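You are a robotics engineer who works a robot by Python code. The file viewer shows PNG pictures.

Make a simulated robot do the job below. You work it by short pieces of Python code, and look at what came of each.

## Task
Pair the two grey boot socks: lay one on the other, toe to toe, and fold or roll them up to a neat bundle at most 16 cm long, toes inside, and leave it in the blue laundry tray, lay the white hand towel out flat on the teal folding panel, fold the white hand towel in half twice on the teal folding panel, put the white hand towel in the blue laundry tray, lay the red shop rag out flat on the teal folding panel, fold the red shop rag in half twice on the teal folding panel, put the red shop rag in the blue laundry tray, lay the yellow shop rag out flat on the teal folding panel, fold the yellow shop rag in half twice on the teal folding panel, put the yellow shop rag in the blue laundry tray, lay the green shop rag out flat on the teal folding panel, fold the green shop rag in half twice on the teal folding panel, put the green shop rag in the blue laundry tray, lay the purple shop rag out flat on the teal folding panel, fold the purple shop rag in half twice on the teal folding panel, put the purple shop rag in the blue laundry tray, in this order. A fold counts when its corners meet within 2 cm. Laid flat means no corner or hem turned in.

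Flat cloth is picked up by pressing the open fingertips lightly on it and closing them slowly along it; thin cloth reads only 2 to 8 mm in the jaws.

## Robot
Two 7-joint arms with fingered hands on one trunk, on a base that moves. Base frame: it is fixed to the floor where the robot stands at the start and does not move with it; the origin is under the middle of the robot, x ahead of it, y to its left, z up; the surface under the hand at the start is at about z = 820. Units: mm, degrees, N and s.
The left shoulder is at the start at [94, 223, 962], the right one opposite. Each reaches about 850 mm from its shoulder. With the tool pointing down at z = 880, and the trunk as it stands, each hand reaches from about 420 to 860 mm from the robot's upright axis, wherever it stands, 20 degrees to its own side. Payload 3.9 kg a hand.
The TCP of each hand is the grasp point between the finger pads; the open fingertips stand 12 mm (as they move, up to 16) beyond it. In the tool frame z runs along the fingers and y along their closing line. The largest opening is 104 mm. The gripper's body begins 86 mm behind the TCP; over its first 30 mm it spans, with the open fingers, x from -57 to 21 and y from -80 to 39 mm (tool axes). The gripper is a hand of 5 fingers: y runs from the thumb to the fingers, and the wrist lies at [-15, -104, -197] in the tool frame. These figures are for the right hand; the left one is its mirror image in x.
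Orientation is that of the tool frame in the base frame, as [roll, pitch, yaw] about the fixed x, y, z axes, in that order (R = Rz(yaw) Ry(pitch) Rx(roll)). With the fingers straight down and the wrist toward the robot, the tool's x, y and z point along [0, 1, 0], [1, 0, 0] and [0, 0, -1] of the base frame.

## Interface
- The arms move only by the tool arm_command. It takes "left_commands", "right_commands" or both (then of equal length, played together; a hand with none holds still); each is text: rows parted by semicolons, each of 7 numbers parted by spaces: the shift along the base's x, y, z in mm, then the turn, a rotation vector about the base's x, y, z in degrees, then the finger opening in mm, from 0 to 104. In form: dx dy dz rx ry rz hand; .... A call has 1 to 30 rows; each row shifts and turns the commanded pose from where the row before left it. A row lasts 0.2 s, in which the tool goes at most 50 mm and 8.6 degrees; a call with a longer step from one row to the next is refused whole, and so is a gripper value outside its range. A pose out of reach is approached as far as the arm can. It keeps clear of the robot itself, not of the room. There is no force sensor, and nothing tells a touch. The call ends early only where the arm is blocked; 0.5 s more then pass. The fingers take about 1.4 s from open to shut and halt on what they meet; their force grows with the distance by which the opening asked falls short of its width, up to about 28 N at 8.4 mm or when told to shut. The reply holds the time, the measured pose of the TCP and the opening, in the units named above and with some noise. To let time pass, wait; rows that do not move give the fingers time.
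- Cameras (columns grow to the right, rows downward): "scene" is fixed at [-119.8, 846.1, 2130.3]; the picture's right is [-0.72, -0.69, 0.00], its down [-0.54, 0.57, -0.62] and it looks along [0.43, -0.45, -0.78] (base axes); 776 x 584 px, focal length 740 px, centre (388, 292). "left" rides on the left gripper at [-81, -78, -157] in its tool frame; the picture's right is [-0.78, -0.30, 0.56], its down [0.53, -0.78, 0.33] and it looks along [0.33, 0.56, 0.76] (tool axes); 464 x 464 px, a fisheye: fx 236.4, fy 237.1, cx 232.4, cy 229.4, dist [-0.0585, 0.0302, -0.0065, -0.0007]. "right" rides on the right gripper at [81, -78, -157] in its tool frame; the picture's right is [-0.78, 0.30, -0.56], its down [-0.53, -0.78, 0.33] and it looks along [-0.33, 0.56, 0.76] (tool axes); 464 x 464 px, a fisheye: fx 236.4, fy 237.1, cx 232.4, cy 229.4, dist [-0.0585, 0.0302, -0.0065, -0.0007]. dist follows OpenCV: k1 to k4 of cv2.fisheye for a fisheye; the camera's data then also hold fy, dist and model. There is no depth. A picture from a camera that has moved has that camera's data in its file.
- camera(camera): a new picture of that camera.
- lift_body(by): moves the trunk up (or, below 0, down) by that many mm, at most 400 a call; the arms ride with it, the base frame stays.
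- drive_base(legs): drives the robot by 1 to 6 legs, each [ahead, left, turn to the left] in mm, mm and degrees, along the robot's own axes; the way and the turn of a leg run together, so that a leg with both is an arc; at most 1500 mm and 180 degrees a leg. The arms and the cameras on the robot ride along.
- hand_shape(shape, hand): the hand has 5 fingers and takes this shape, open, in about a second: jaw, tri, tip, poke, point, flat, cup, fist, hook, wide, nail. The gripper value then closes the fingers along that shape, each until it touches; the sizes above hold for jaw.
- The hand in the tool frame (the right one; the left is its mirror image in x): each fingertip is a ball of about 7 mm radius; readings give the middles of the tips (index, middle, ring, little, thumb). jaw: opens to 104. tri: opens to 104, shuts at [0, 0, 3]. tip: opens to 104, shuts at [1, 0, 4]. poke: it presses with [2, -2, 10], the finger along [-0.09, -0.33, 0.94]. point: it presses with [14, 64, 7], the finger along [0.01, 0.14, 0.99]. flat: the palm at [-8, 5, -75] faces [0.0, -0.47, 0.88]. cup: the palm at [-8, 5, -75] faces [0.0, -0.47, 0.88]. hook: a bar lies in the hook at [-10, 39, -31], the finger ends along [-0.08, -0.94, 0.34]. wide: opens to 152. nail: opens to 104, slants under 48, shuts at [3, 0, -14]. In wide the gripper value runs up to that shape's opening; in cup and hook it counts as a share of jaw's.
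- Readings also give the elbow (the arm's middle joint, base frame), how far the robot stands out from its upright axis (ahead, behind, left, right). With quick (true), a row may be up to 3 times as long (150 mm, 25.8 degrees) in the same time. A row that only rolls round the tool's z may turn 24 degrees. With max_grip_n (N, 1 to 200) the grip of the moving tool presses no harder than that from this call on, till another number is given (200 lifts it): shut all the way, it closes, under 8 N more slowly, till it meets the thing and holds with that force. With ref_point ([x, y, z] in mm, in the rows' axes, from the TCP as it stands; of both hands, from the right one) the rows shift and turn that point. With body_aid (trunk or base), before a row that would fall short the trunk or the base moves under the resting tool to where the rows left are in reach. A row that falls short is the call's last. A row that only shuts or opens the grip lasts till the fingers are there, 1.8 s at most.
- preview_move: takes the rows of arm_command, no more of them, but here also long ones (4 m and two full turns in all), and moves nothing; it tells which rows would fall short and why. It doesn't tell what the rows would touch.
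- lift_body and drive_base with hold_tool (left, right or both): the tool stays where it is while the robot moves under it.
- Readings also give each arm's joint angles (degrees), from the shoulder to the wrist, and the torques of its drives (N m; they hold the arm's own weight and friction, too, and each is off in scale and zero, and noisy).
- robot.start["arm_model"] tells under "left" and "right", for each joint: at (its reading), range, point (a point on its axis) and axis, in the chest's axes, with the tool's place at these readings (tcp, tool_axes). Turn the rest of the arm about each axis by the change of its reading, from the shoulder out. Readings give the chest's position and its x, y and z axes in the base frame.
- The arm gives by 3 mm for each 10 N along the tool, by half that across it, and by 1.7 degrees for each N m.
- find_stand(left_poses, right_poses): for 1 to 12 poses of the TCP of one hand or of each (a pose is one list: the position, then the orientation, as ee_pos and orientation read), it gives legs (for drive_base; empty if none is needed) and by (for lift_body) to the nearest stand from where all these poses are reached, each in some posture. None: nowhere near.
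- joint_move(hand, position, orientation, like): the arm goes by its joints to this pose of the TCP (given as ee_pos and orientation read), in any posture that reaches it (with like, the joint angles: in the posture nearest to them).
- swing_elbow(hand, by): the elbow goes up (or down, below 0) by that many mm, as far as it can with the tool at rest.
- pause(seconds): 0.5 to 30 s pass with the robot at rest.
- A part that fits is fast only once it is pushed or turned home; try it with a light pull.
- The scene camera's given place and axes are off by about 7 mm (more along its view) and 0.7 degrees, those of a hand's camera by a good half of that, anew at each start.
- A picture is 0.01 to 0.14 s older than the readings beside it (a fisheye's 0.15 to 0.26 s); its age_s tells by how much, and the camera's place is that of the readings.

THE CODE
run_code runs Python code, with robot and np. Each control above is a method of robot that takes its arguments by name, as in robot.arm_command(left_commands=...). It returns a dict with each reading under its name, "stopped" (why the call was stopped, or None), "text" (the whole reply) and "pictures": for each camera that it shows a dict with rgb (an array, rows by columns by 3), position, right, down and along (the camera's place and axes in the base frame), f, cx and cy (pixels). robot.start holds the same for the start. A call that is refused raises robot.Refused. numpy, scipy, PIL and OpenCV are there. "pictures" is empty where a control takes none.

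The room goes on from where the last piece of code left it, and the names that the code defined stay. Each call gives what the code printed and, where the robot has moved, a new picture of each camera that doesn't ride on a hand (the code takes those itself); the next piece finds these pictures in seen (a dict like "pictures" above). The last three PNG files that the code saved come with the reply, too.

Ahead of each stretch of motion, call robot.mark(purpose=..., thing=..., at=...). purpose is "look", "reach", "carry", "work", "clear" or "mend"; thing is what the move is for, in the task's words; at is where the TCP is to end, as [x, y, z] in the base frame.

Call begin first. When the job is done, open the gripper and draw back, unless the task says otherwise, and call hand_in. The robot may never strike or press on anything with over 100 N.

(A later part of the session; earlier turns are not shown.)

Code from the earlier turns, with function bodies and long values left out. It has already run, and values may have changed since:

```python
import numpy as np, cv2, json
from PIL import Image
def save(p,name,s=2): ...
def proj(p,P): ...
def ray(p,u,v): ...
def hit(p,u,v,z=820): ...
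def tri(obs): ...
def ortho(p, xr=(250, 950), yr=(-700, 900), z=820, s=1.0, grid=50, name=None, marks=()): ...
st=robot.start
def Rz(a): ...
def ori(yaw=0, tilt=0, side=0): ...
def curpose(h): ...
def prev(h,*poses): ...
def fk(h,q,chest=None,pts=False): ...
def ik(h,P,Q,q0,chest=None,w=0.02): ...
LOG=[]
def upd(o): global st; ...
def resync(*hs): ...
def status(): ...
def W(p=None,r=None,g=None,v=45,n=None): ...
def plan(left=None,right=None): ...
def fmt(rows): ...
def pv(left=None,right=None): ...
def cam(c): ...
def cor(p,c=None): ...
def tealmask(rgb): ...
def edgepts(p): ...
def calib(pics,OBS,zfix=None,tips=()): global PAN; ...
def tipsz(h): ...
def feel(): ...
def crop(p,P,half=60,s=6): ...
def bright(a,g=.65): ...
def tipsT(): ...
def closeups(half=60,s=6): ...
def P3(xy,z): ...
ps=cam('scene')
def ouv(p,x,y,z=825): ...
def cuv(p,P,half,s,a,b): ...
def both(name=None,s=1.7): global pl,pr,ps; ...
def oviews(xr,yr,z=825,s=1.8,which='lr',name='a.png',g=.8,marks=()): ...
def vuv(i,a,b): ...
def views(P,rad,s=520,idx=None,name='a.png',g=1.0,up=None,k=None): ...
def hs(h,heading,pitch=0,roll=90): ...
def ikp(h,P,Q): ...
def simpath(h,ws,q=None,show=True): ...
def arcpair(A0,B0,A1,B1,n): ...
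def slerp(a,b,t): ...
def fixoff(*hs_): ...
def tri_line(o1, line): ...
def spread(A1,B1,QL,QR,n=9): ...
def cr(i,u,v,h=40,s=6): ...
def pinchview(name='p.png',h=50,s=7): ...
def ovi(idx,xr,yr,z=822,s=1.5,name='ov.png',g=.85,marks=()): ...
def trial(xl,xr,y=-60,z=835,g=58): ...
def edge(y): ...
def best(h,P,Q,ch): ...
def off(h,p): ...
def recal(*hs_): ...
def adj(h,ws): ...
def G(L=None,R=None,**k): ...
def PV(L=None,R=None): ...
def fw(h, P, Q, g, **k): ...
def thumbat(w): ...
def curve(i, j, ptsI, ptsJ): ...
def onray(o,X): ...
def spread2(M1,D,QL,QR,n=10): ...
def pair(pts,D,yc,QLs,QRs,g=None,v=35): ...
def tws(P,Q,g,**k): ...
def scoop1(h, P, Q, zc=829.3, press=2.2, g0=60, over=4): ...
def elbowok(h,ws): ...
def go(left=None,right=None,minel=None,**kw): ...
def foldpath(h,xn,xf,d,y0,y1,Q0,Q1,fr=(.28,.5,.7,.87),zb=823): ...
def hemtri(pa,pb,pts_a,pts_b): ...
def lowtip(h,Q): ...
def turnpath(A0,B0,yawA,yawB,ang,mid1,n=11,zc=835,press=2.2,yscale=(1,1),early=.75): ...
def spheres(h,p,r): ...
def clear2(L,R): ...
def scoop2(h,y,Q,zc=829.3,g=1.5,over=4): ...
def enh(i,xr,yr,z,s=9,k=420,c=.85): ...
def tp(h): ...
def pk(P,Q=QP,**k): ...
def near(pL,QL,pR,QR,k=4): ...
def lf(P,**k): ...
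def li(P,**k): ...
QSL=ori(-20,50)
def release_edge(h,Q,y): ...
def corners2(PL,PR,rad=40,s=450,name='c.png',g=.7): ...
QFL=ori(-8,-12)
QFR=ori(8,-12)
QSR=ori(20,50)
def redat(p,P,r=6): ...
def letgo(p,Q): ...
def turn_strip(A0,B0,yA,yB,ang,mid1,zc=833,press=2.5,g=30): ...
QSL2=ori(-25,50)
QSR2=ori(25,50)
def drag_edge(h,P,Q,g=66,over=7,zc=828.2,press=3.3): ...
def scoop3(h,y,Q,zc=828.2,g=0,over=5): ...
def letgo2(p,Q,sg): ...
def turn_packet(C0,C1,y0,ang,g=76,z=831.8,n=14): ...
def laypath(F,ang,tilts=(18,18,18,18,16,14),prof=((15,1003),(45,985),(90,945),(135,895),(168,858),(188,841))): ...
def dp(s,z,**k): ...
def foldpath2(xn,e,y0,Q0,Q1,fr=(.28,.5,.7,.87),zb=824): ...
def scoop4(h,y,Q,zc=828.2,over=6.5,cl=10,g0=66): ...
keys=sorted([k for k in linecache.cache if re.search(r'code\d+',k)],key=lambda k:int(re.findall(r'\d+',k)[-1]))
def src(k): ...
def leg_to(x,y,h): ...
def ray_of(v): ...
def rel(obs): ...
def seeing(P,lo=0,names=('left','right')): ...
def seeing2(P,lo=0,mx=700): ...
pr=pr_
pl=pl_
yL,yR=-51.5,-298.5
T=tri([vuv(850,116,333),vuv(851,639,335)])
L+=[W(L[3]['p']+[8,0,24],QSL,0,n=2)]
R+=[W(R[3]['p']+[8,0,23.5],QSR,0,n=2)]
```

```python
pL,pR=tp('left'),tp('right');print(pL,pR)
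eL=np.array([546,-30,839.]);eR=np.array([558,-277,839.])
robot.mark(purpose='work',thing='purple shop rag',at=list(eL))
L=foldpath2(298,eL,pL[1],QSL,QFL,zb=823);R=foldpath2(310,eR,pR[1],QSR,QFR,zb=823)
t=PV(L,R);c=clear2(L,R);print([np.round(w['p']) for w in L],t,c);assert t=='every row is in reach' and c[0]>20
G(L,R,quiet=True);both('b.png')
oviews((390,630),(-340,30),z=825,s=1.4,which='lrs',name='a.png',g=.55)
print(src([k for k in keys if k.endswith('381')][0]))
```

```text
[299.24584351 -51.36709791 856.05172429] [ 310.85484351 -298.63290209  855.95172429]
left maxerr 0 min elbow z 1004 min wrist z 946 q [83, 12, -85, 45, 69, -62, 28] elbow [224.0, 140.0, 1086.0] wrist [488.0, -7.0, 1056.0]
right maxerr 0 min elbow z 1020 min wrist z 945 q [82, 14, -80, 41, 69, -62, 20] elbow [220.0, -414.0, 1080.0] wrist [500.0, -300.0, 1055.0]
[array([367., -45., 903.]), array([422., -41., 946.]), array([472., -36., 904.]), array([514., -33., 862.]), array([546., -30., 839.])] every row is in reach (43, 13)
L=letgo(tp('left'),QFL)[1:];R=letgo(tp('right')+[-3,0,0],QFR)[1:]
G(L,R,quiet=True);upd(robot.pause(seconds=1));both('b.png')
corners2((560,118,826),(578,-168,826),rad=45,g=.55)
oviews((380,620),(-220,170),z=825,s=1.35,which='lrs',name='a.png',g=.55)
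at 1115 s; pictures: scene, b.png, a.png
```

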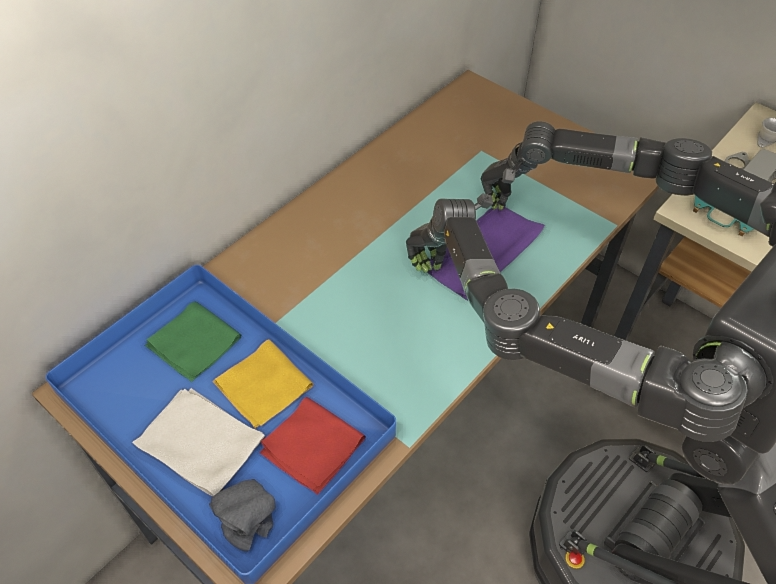

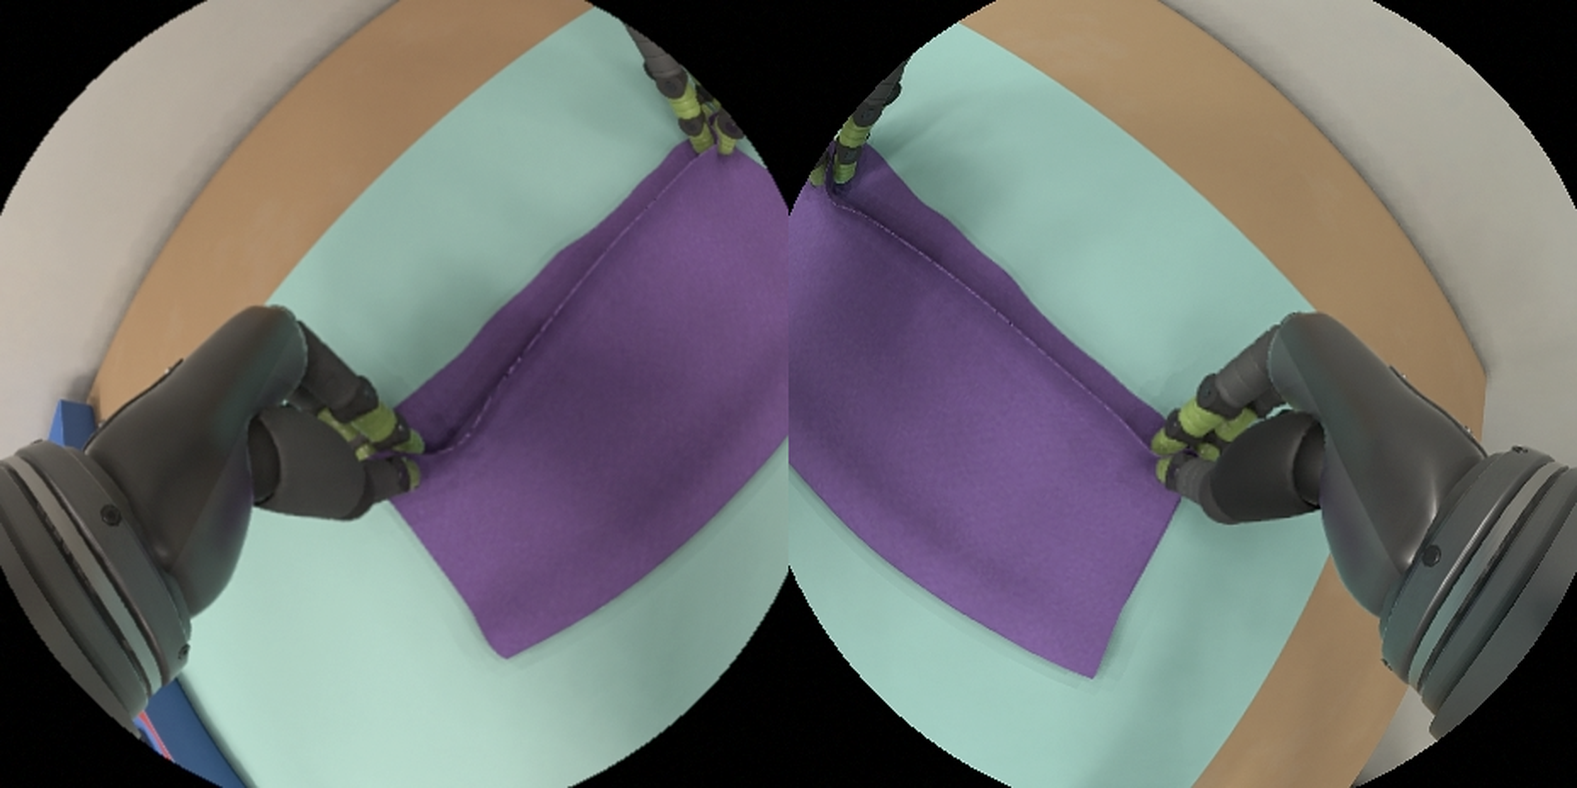

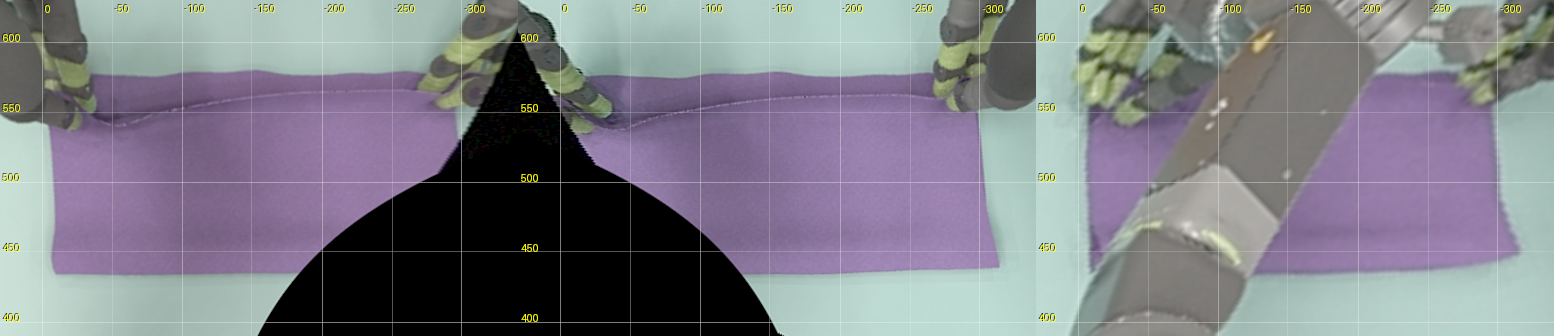

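```python
cur=(pl,pr,ps)
pl,pr,ps=LOG[769],LOG[770],LOG[771];oviews((390,630),(-205,165),z=825,s=1.4,which='lrs',name='c.png',g=.55);a=np.array(Image.open('c.png'))
pl,pr,ps=LOG[772],LOG[773],LOG[774];oviews((390,630),(-205,165),z=825,s=1.4,which='lrs',name='c.png',g=.55);Image.fromarray(np.vstack([a,np.array(Image.open('c.png'))])).save('c.png')
pl,pr,ps=cur
corners2(tp('left')+[0,0,-5],tp('right')+[0,0,-5],rad=45,name='a.png',g=.55)
```

```text
at 1115 s; pictures: c.png, a.png
```

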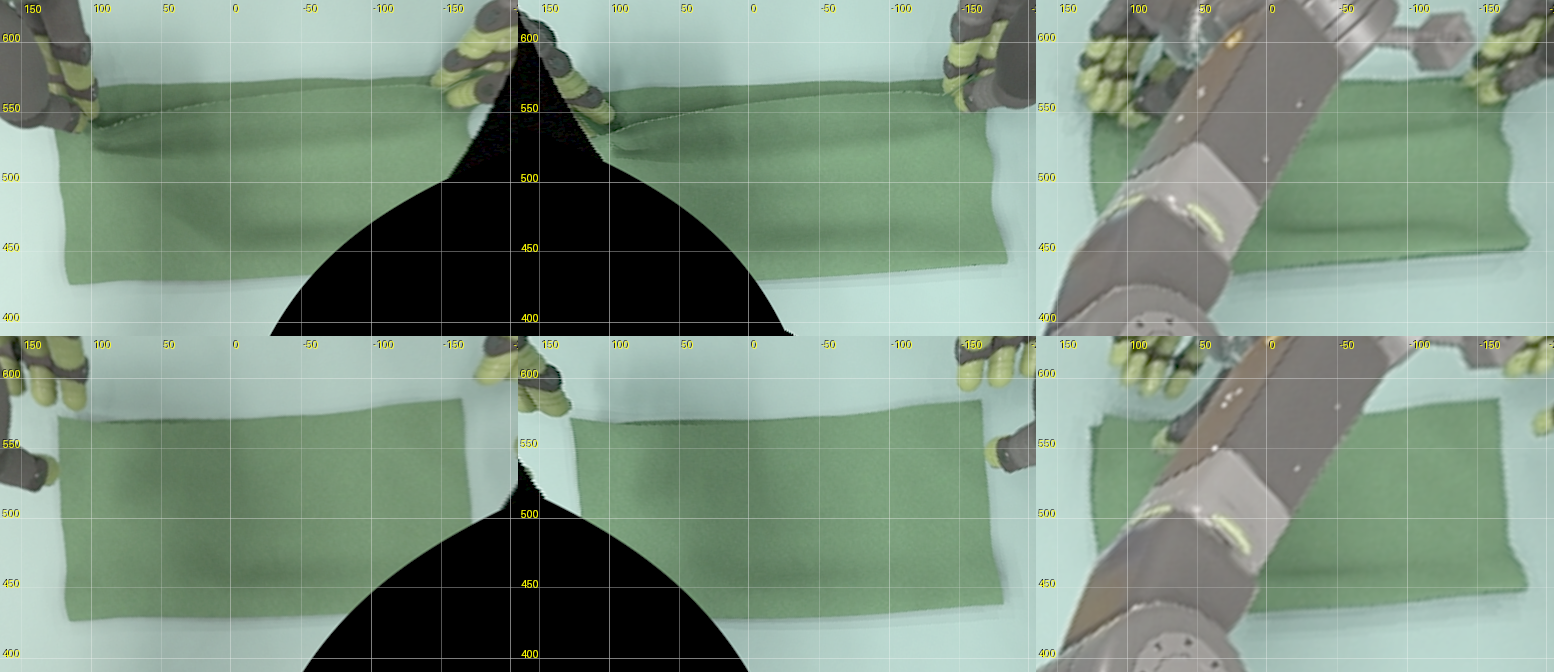

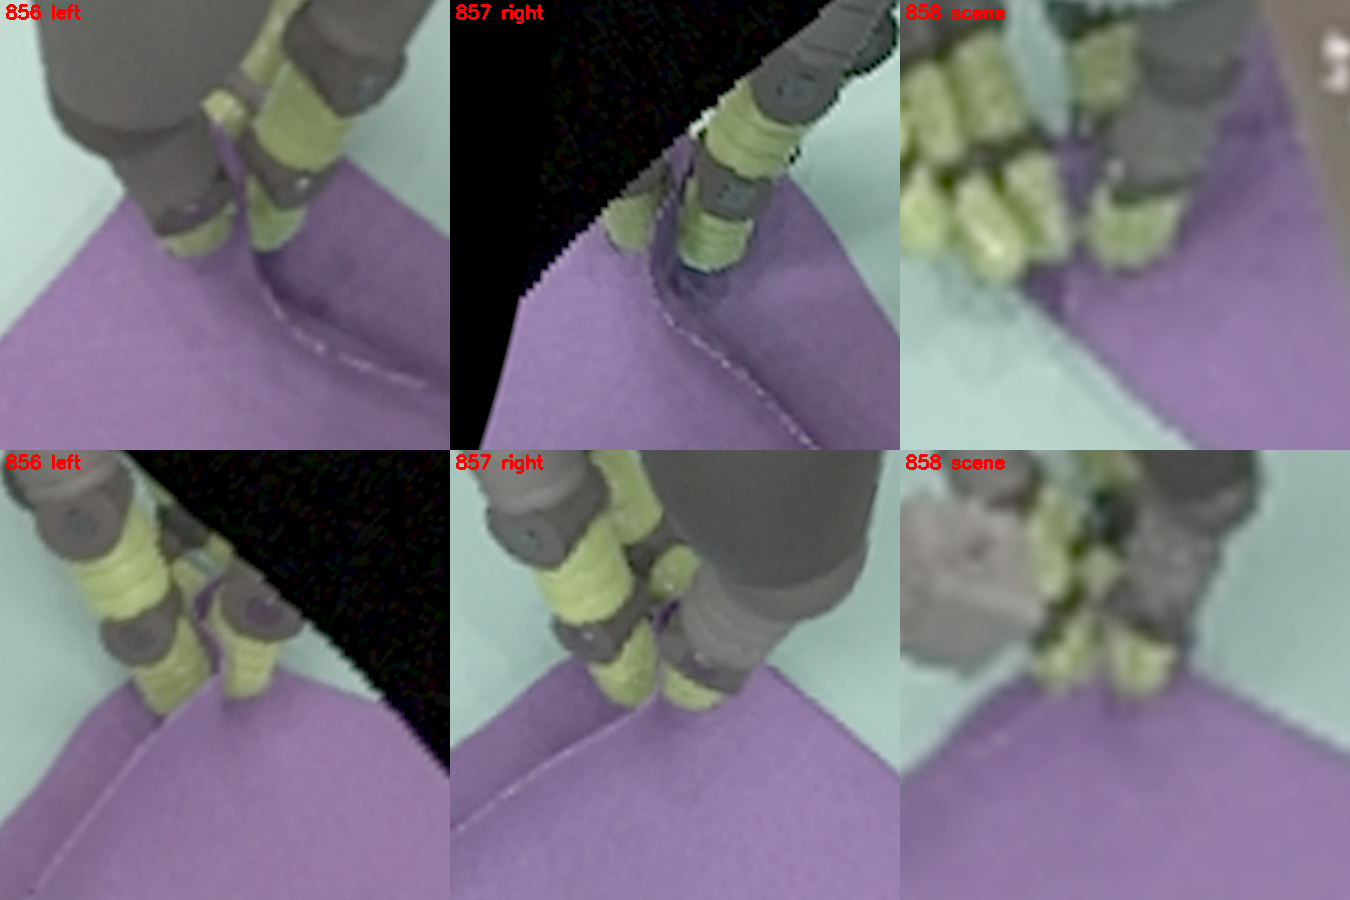

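```python
robot.mark(purpose='clear',thing='purple shop rag',at=list(tp('left')+[2,0,40]))
L=letgo(tp('left')+[2,0,0],QFL)[1:];R=letgo(tp('right'),QFR)[1:]
G(L,R,quiet=True);upd(robot.pause(seconds=1));both('b.png')
corners2((574,-10,826),(578,-294,826),rad=45,g=.55)
oviews((390,630),(-340,30),z=825,s=1.4,which='lrs',name='a.png',g=.55)
```

```text
at 1119 s; pictures: scene, b.png, c.png, a.png
```

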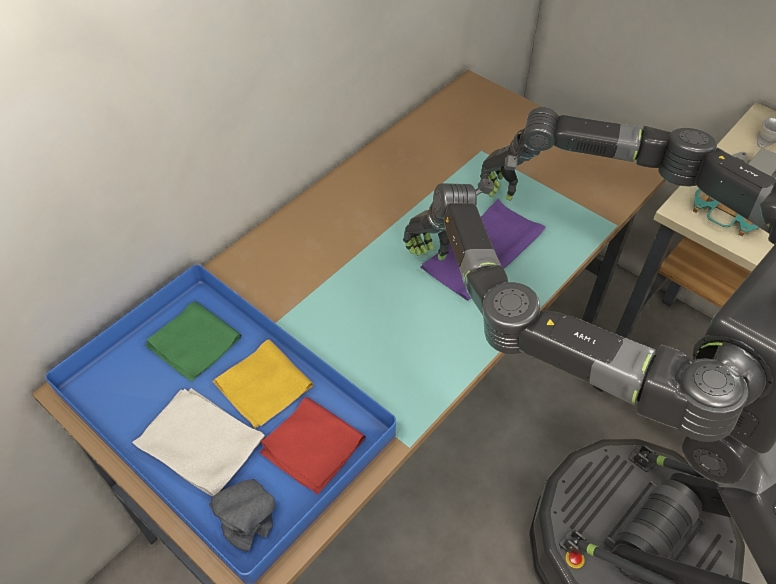

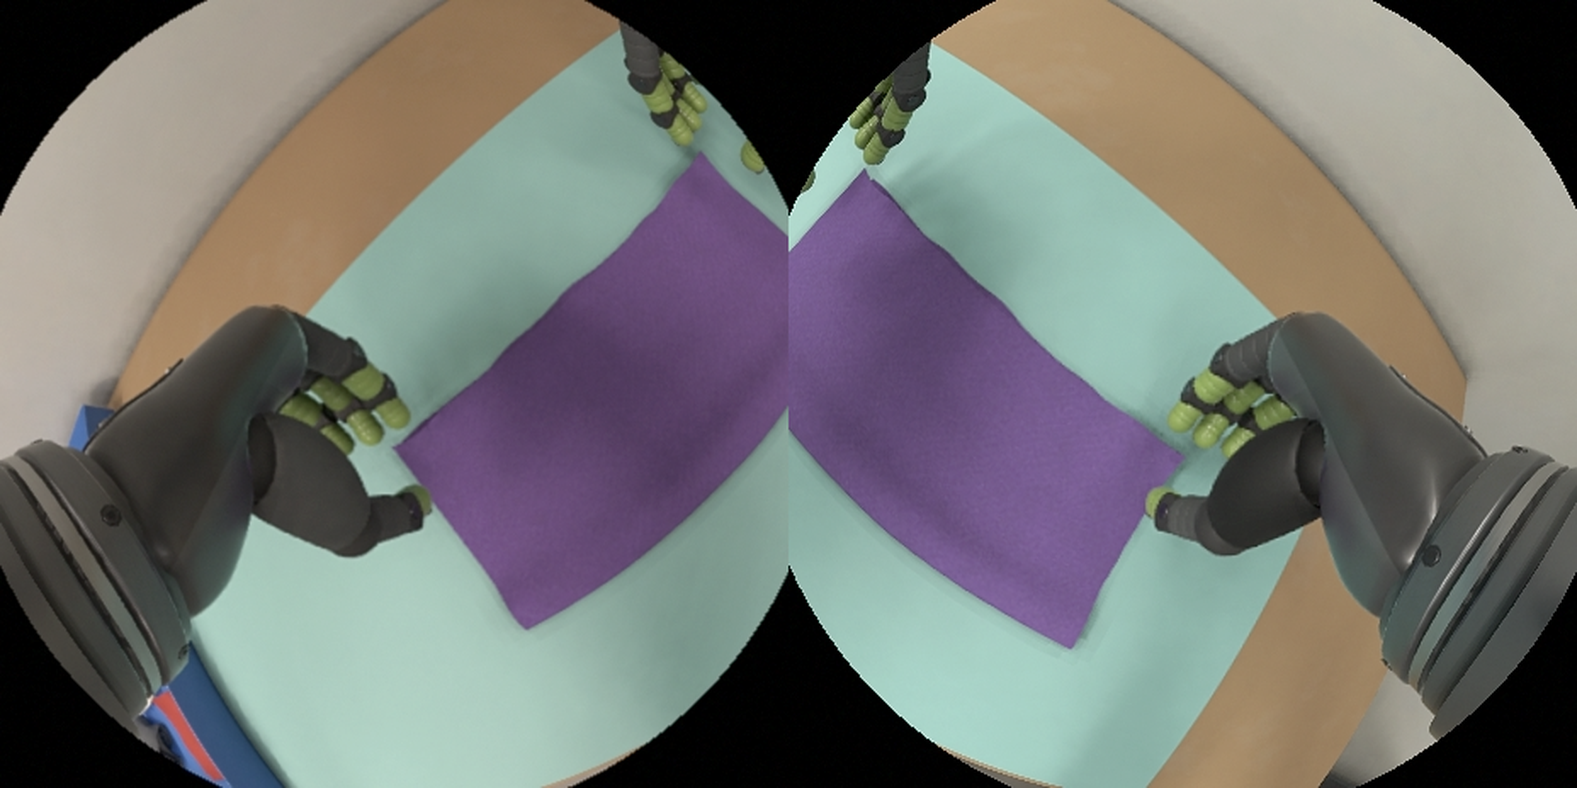

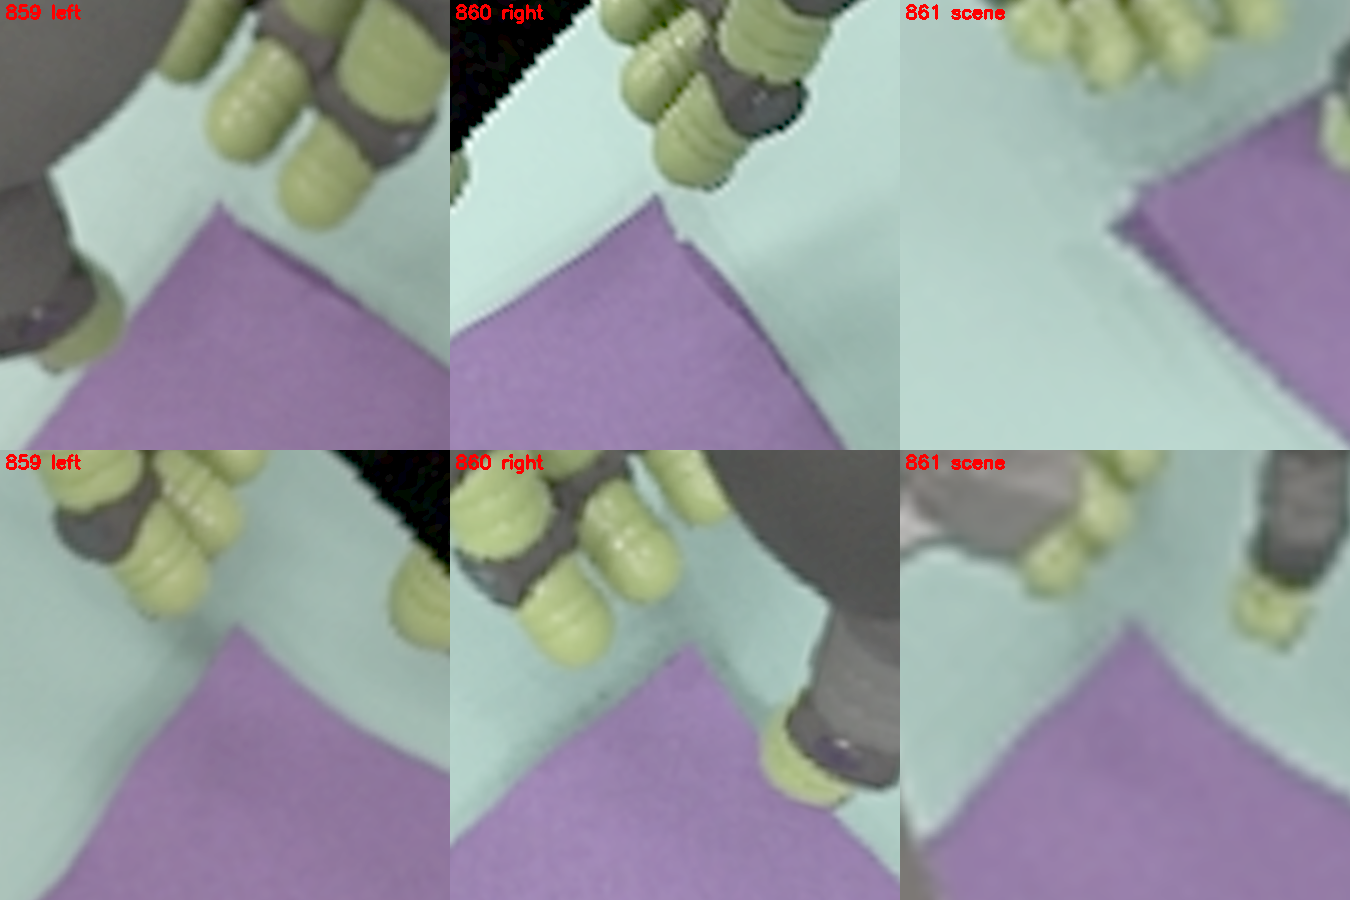

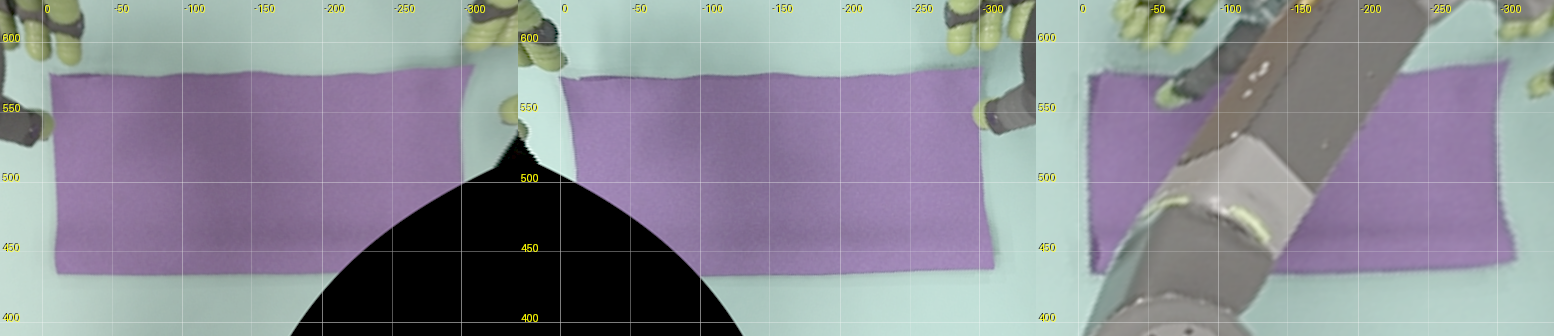

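```python
recal()
S0,S1,S2=turn_strip((505,-49),(508,-263),-85,-47,92,(460,-141))
robot.mark(purpose='reach',thing='purple shop rag',at=[505,-49,831])
t=PV(S0[0]+S1[0]+S2[0],S0[1]+S1[1]+S2[1]);c=clear2(S0[0]+S1[0]+S2[0],S0[1]+S1[1]+S2[1]);print(t,c)
assert t=='every row is in reach' and c[0]>30
G(S0[0]+S1[0],S0[1]+S1[1],quiet=True);feel()
robot.mark(purpose='work',thing='purple shop rag',at=list(S2[0][-1]['p']))
G(S2[0],S2[1]);both('b.png')
oviews((275,625),(-255,-25),z=824,s=2,which='lrs',name='a.png',g=.55)
```

```text
left maxerr 0 min elbow z 966 min wrist z 1026 q [59, 12, -73, 101, 20, -99, 79] elbow [178.0, 145.0, 966.0] wrist [247.0, -144.0, 1026.0]
right maxerr 0 min elbow z 1065 min wrist z 1028 q [79, 1, -74, 28, 84, -49, -25] elbow [226.0, -337.0, 1067.0] wrist [503.0, -221.0, 1029.0]
every row is in reach (48, 0)
left cmdz 831.2 z 832.7 tips [821.6 821.7 826.  838.5 822.6] gap 29.1 tq [16.84, -0.24, 3.08, 2.31, 0.15, 0.34, 0.04]
right cmdz 831.5 z 832.5 tips [821.5 821.3 825.5 837.6 822.3] gap 28.4 tq [15.39, 0.52, 6.2, 0.53, -0.47, -0.11, -0.1]
t=1125.6 rows 12
left [ 351.7 -146.2  833. ] err [-1.4  0.   3.2] ang 0.4 gap 29.0 elbow [192.0, 156.0, 999.0] q [66, 14, -80, 102, 27, -96, 87]
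right [ 569.1 -134.9  832.4] err [2.2 0.9 0.4] ang 0.2 gap 30.8 elbow [226.0, -335.0, 1069.0] q [79, 0, -74, 27, 85, -49, -26]
at 1126 s; pictures: scene, b.png, a.png
```

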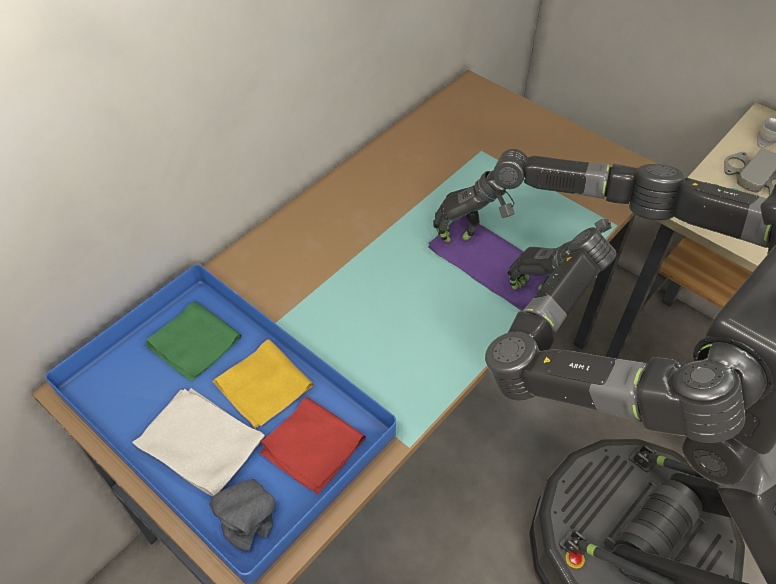

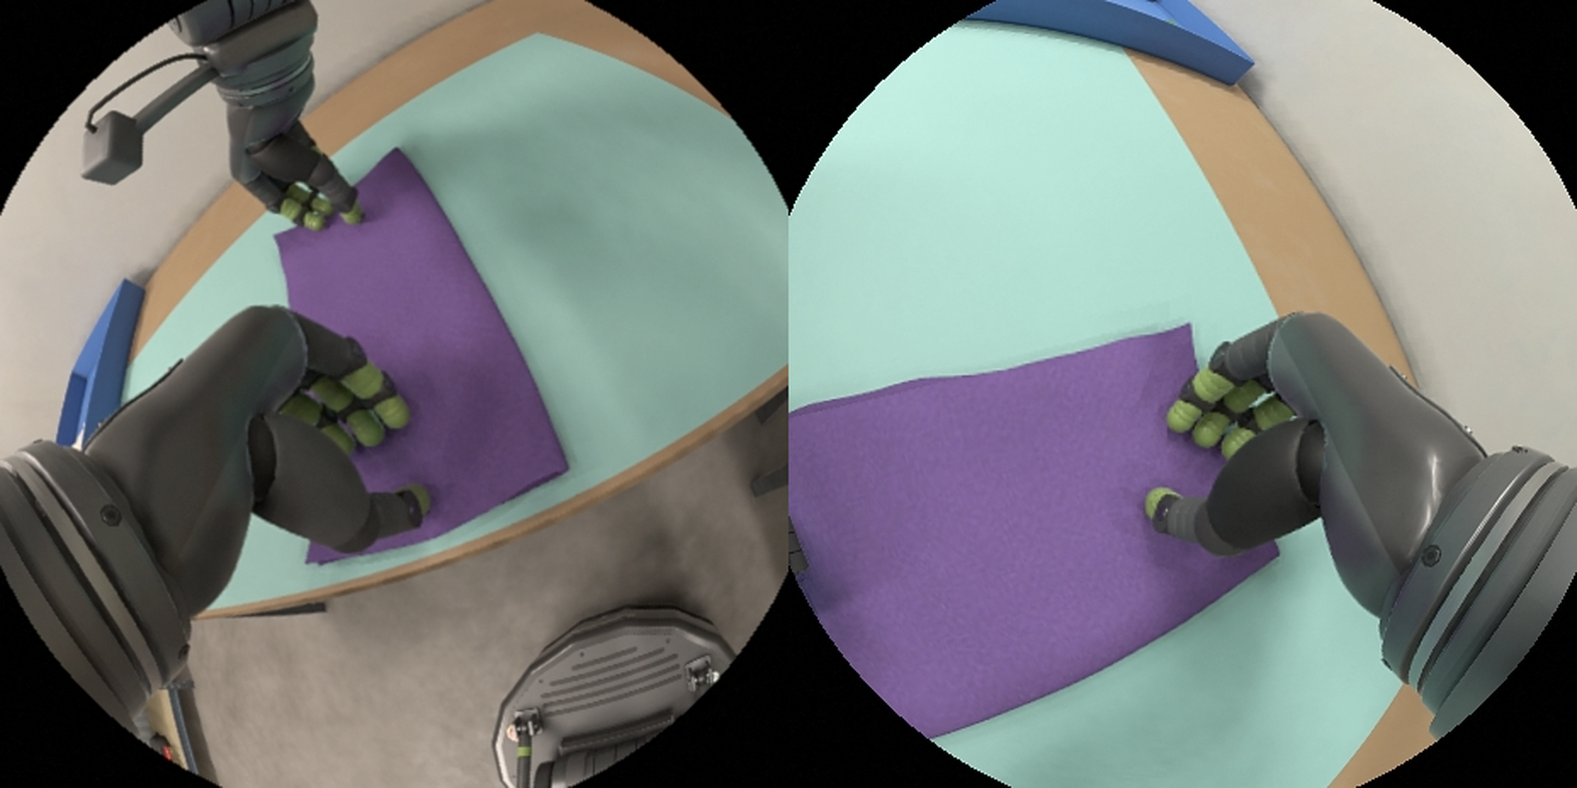

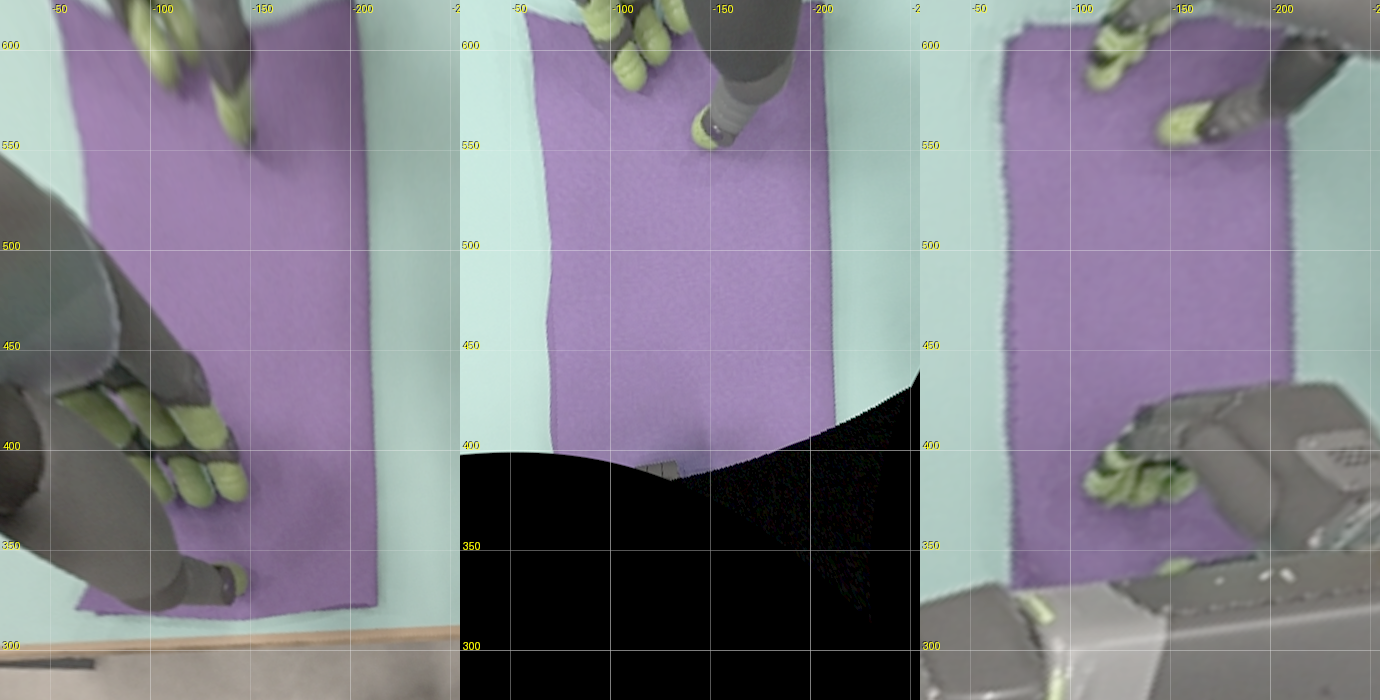

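```python
yL,yR=-91,-195
robot.mark(purpose='reach',thing='purple shop rag',at=[305,-81,822])
pL,pR=tp('left'),tp('right')
L=[W(pL+[0,0,19],None,None,n=2),W([339,yL+22,872],ori(-12,12),50,n=4),fw('left',[edge(yL)+28,yL+6,880],ori(-24,38),66,n=4),fw('left',[edge(yL)+34,yL,851],QSL2,66,n=2)]
R=[W(pR+[0,0,19],None,34,n=2),W([459,yR-10,880],ori(38,12),50,n=4),fw('right',[edge(yR)+28,yR-8,880],ori(27,38),66,n=4),fw('right',[edge(yR)+34,yR,851],QSR2,66,n=2)]
t=PV(L,R);c=clear2(L,R);print(t,c);assert c[0]>30 and t=='every row is in reach'
G(L,R,quiet=True);both('b.png');recal()
oviews((275,625),(-255,-25),z=824,s=2,which='s',name='a.png',g=.55)
corners2((318,-72,824),(322,-213,824),rad=40,g=.55);print(len(LOG))
```

```text
left maxerr 0 min elbow z 951 min wrist z 868 q [42, 45, -92, 119, -56, -57, 103] elbow [61.0, 311.0, 951.0] wrist [117.0, 25.0, 868.0]
right maxerr 0 min elbow z 872 min wrist z 869 q [3, 36, -42, 120, -51, -25, 77] elbow [-82.0, -534.0, 872.0] wrist [122.0, -311.0, 869.0]
every row is in reach (49, 2)
STOPPED stopped in row 12 (right hand): the arm was blocked; the commanded pose is now the measured one
clock: 1129.7
left_ee_pos: [304.7, -80.6, 828.1]
left_orientation: [132.2, 0.1, 65.2]
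left_finger_gap: 67.3
left_shape: jaw
left_fingertips: [[-5.6, 40.8, 4.1], [11.5, 39.8, 4.8], [27.8, 40.3, 0.2], [43.1, 41.8, -12.6], [0.0, -41.9, 3.1]]
left_joint angles: [43.1, 45.6, -91.0, 122.2, -51.3, -56.8, 99.7]
left_joint torques: [9.43, 3.46, 5.05, 5.03, -1.09, 0.0, 0.11]
left_elbow: [61.3, 314.1, 954.3]
right_ee_pos: [314.4, -210.1, 833.0]
right_orientation: [132.4, 0.3, 115.4]
right_finger_gap: 64.9
right_shape: jaw
right_fingertips: [[6.2, 39.9, 3.9], [-11.0, 39.9, 3.9], [-28.0, 39.9, -0.4], [-42.2, 41.6, -13.2], [-0.4, -41.3, 2.9]]
right_joint angles: [20.3, 47.6, -61.3, 122.8, -49.2, -38.5, 88.2]
right_joint torques: [6.49, 5.98, 5.41, 5.71, -0.68, -0.08, -0.08]
right_elbow: [-19.0, -582.2, 920.8]
left joints allow a turn about the tool's z of: [120.0, -130.0]
right joints allow a turn about the tool's z of: [120.0, -290.0]
trunk travel left (down, up): [-260.0, 131.0]
robot x, y, heading: [-121.1, -129.4, -0.0]
stands out: [484.0, 389.0, 507.0, 527.0]
chest position: [-133.8, -129.0, 1145.8]
chest axes: [[0.998, 0.0002, -0.0632], [-0.0002, 1.0, 0.0], [0.0632, 0.0, 0.998]]
stopped in row 12 (right hand): the arm was blocked; the commanded pose is now the measured one
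Traceback (most recent call last):
  File "code438", line 8, in <module>
    G(L,R,quiet=True);both('b.png');recal()
    ~^^^^^^^^^^^^^^^^
  File "code140", line 9, in G
    def G(L=None,R=None,**k): return go(adj('left',L),adj('right',R),**k)
                                     ~~^^^^^^^^^^^^^^^^^^^^^^^^^^^^^^^^^^
  File "code157", line 13, in go
    return _go(left,right,**kw)
  File "code5", line 60, in go
    print('STOPPED',o['stopped']);print(o['text']);resync(*out.keys());raise RuntimeError('stopped')
                                                                       ^^^^^^^^^^^^^^^^^^^^^^^^^^^^^
RuntimeError: stopped
at 1130 s; pictures: scene
```

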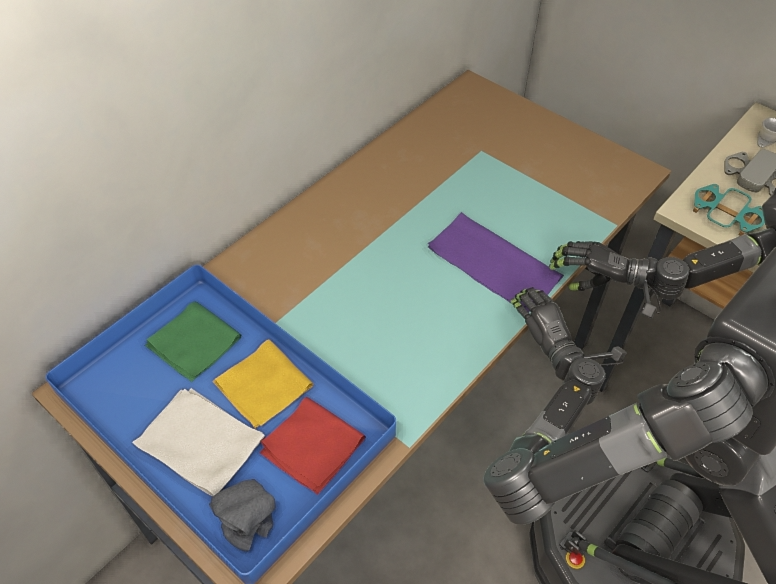

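```python
both()
def crop(i): return cv2.resize(LOG[i]['rgb'][90:330,630:776],None,fx=3.5,fy=3.5,interpolation=cv2.INTER_CUBIC)
Image.fromarray(np.hstack([crop(804),crop(843),crop(len(LOG)-1)])).save('a.png')
status()
oviews((275,625),(-255,-25),z=824,s=2,which='s',name='c.png',g=.55)
```

```text
left [304.7 -80.6 828.1] err [0. 0. 0.] ang 0.0 gap 67.3 elbow [61.0, 314.0, 954.0] q [43, 46, -91, 122, -51, -57, 100]
right [ 314.4 -210.1  833. ] err [0. 0. 0.] ang 0.0 gap 64.9 elbow [-19.0, -582.0, 921.0] q [20, 48, -61, 123, -49, -38, 88]
at 1130 s; pictures: a.png, c.png
```

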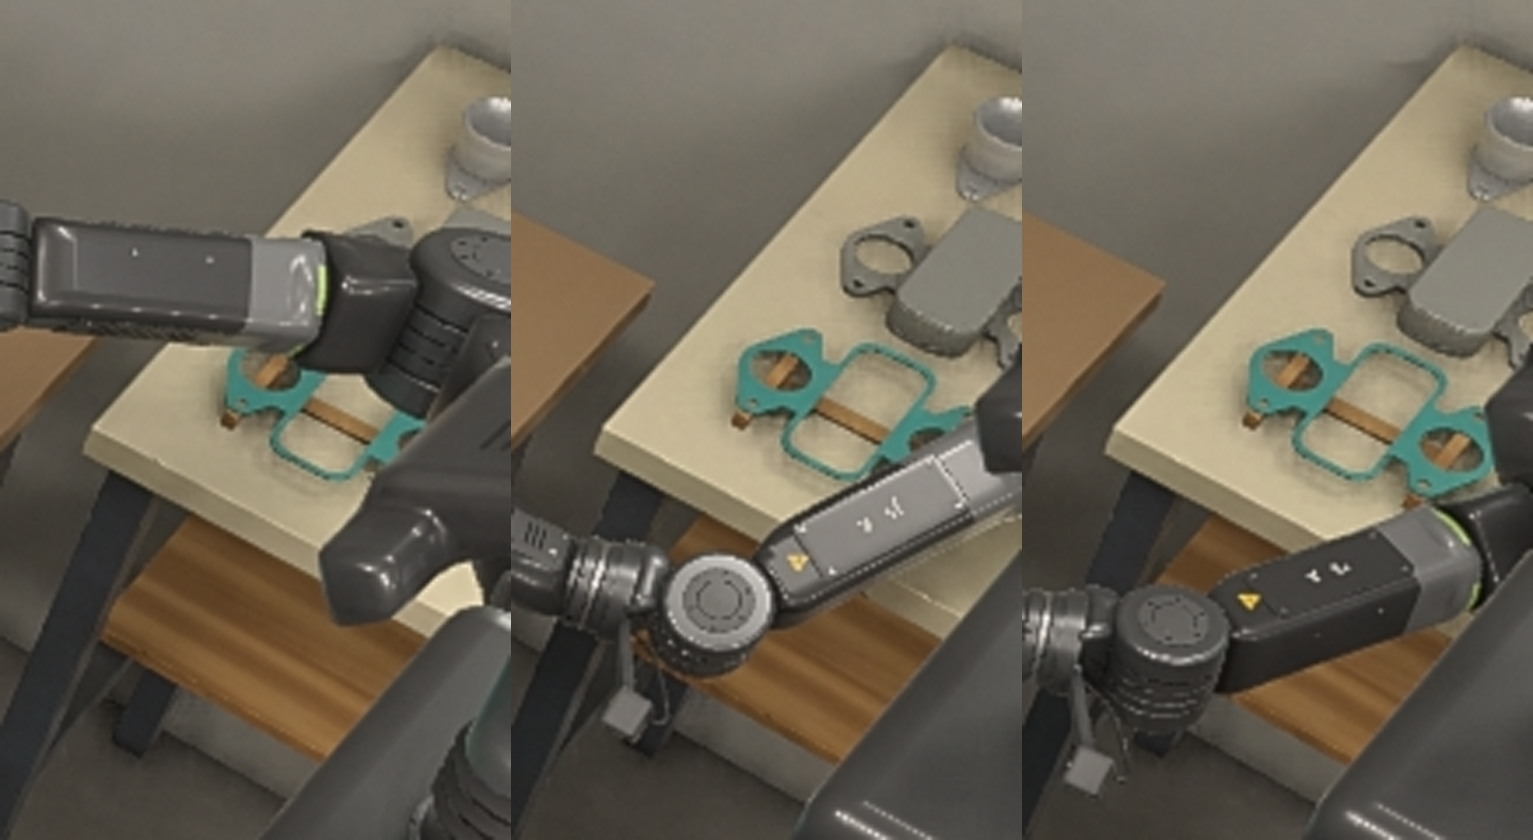

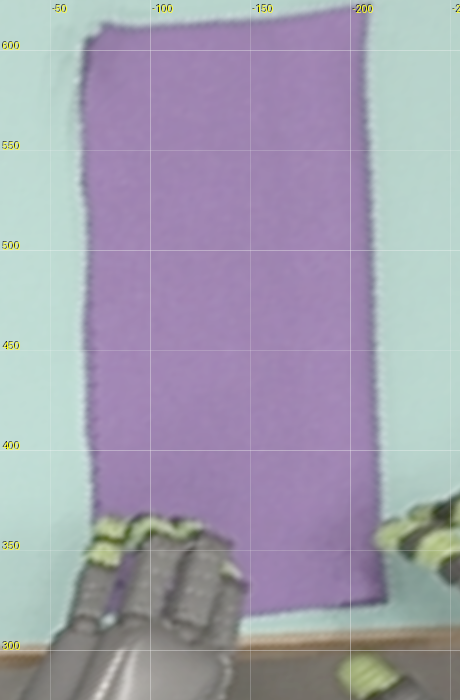

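```python
robot.mark(purpose='mend',thing='purple shop rag',at=list(tp('right')))
o=upd(robot.swing_elbow(hand='right',by=110));print(o['stopped'],st['right_elbow']);recal();status();both()
corners2((318,-72,824),(322,-213,824),rad=40,g=.55);print(len(LOG))
L=drag_edge('left',(344,yL),QSL2,over=7,zc=828.8)+scoop4('left',yL,QSL2,zc=829.2,over=7,cl=9.5);R=drag_edge('right',(348,yR),QSR2,over=7,zc=828.8)+scoop4('right',yR,QSR2,zc=829.4,over=7,cl=9.5)
print(PV(L,R))
```

```text
None [108.0, -583.2, 1032.7]
left [304.2 -79.7 828.1] err [0. 0. 0.] ang 0.0 gap 67.3 elbow [60.0, 313.0, 957.0] q [43, 46, -91, 122, -52, -57, 100]
right [ 314.9 -211.7  833.6] err [0.  0.  0.6] ang 0.3 gap 64.9 elbow [108.0, -583.0, 1033.0] q [67, 48, -117, 123, -51, -64, 116]
871
left maxerr 0 min elbow z 936 min wrist z 844 q [40, 44, -90, 122, -55, -58, 99] elbow [54.0, 308.0, 943.0] wrist [102.0, 16.0, 879.0]
right maxerr 0 min elbow z 998 min wrist z 843 q [62, 46, -116, 123, -54, -69, 114] elbow [107.0, -574.0, 1013.0] wrist [107.0, -302.0, 879.0]
every row is in reach
at 1131 s; pictures: scene, c.png
```

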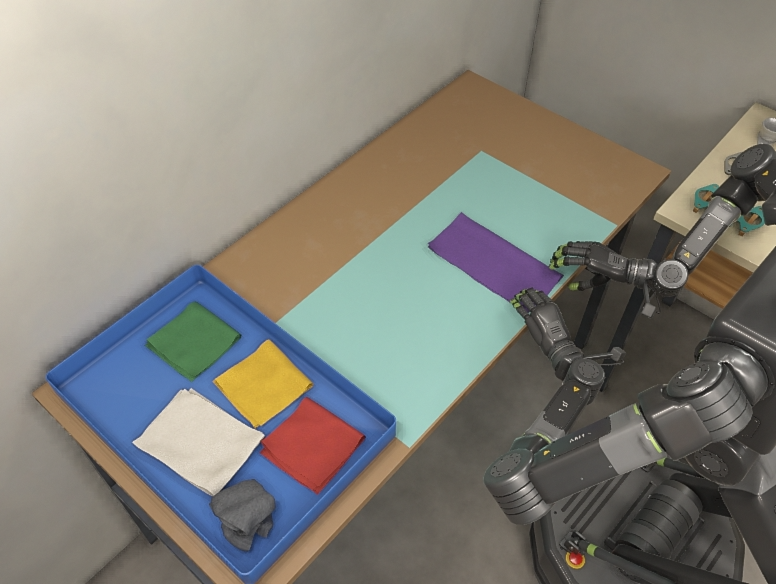

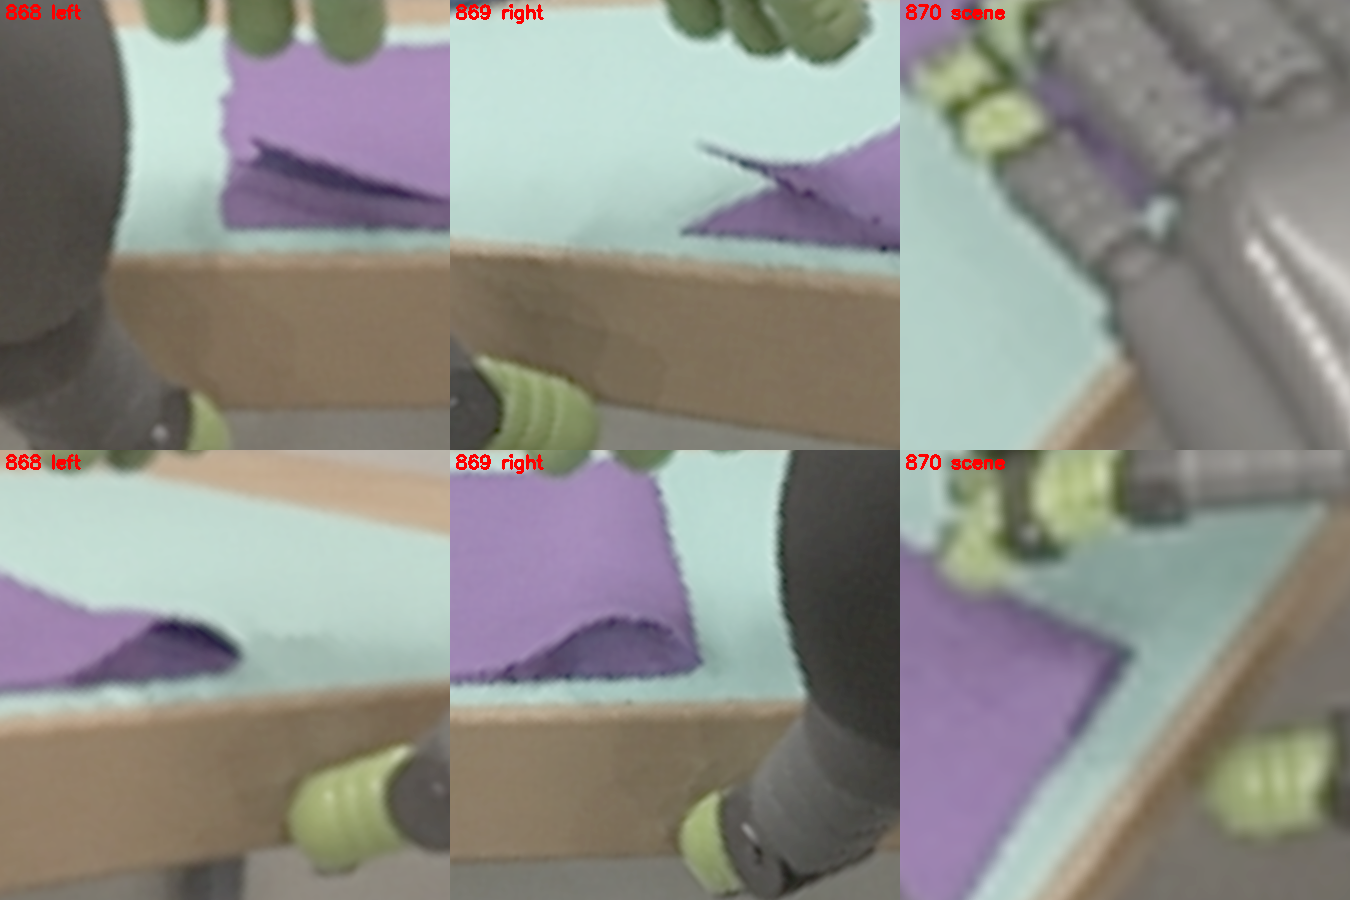

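```python
NR=tri([vuv(868,242,658),vuv(869,703,664)]);print(NR)
views((318,-72,824),40,s=450,name='c.png',g=.7,k=3);NL=tri([vuv(868,223,228),vuv(869,680,233)]);NL2=tri([vuv(868,254,139),vuv(869,697,143)]);print(NL,NL2,edge(-72),edge(-213))
views((612,-70,826),40,s=520,name='a.png',g=.55,k=3,idx=[868,869,870,862,863,864])
```

```text
(array([ 324.2, -218.1,  825.8]), [0.5, 0.5])
(array([320. , -71.7, 822.4]), [0.4, 0.4]) (array([319.6, -77.2, 838.9]), [0.2, 0.2]) 300.384 307.011
at 1131 s; pictures: c.png, a.png
```

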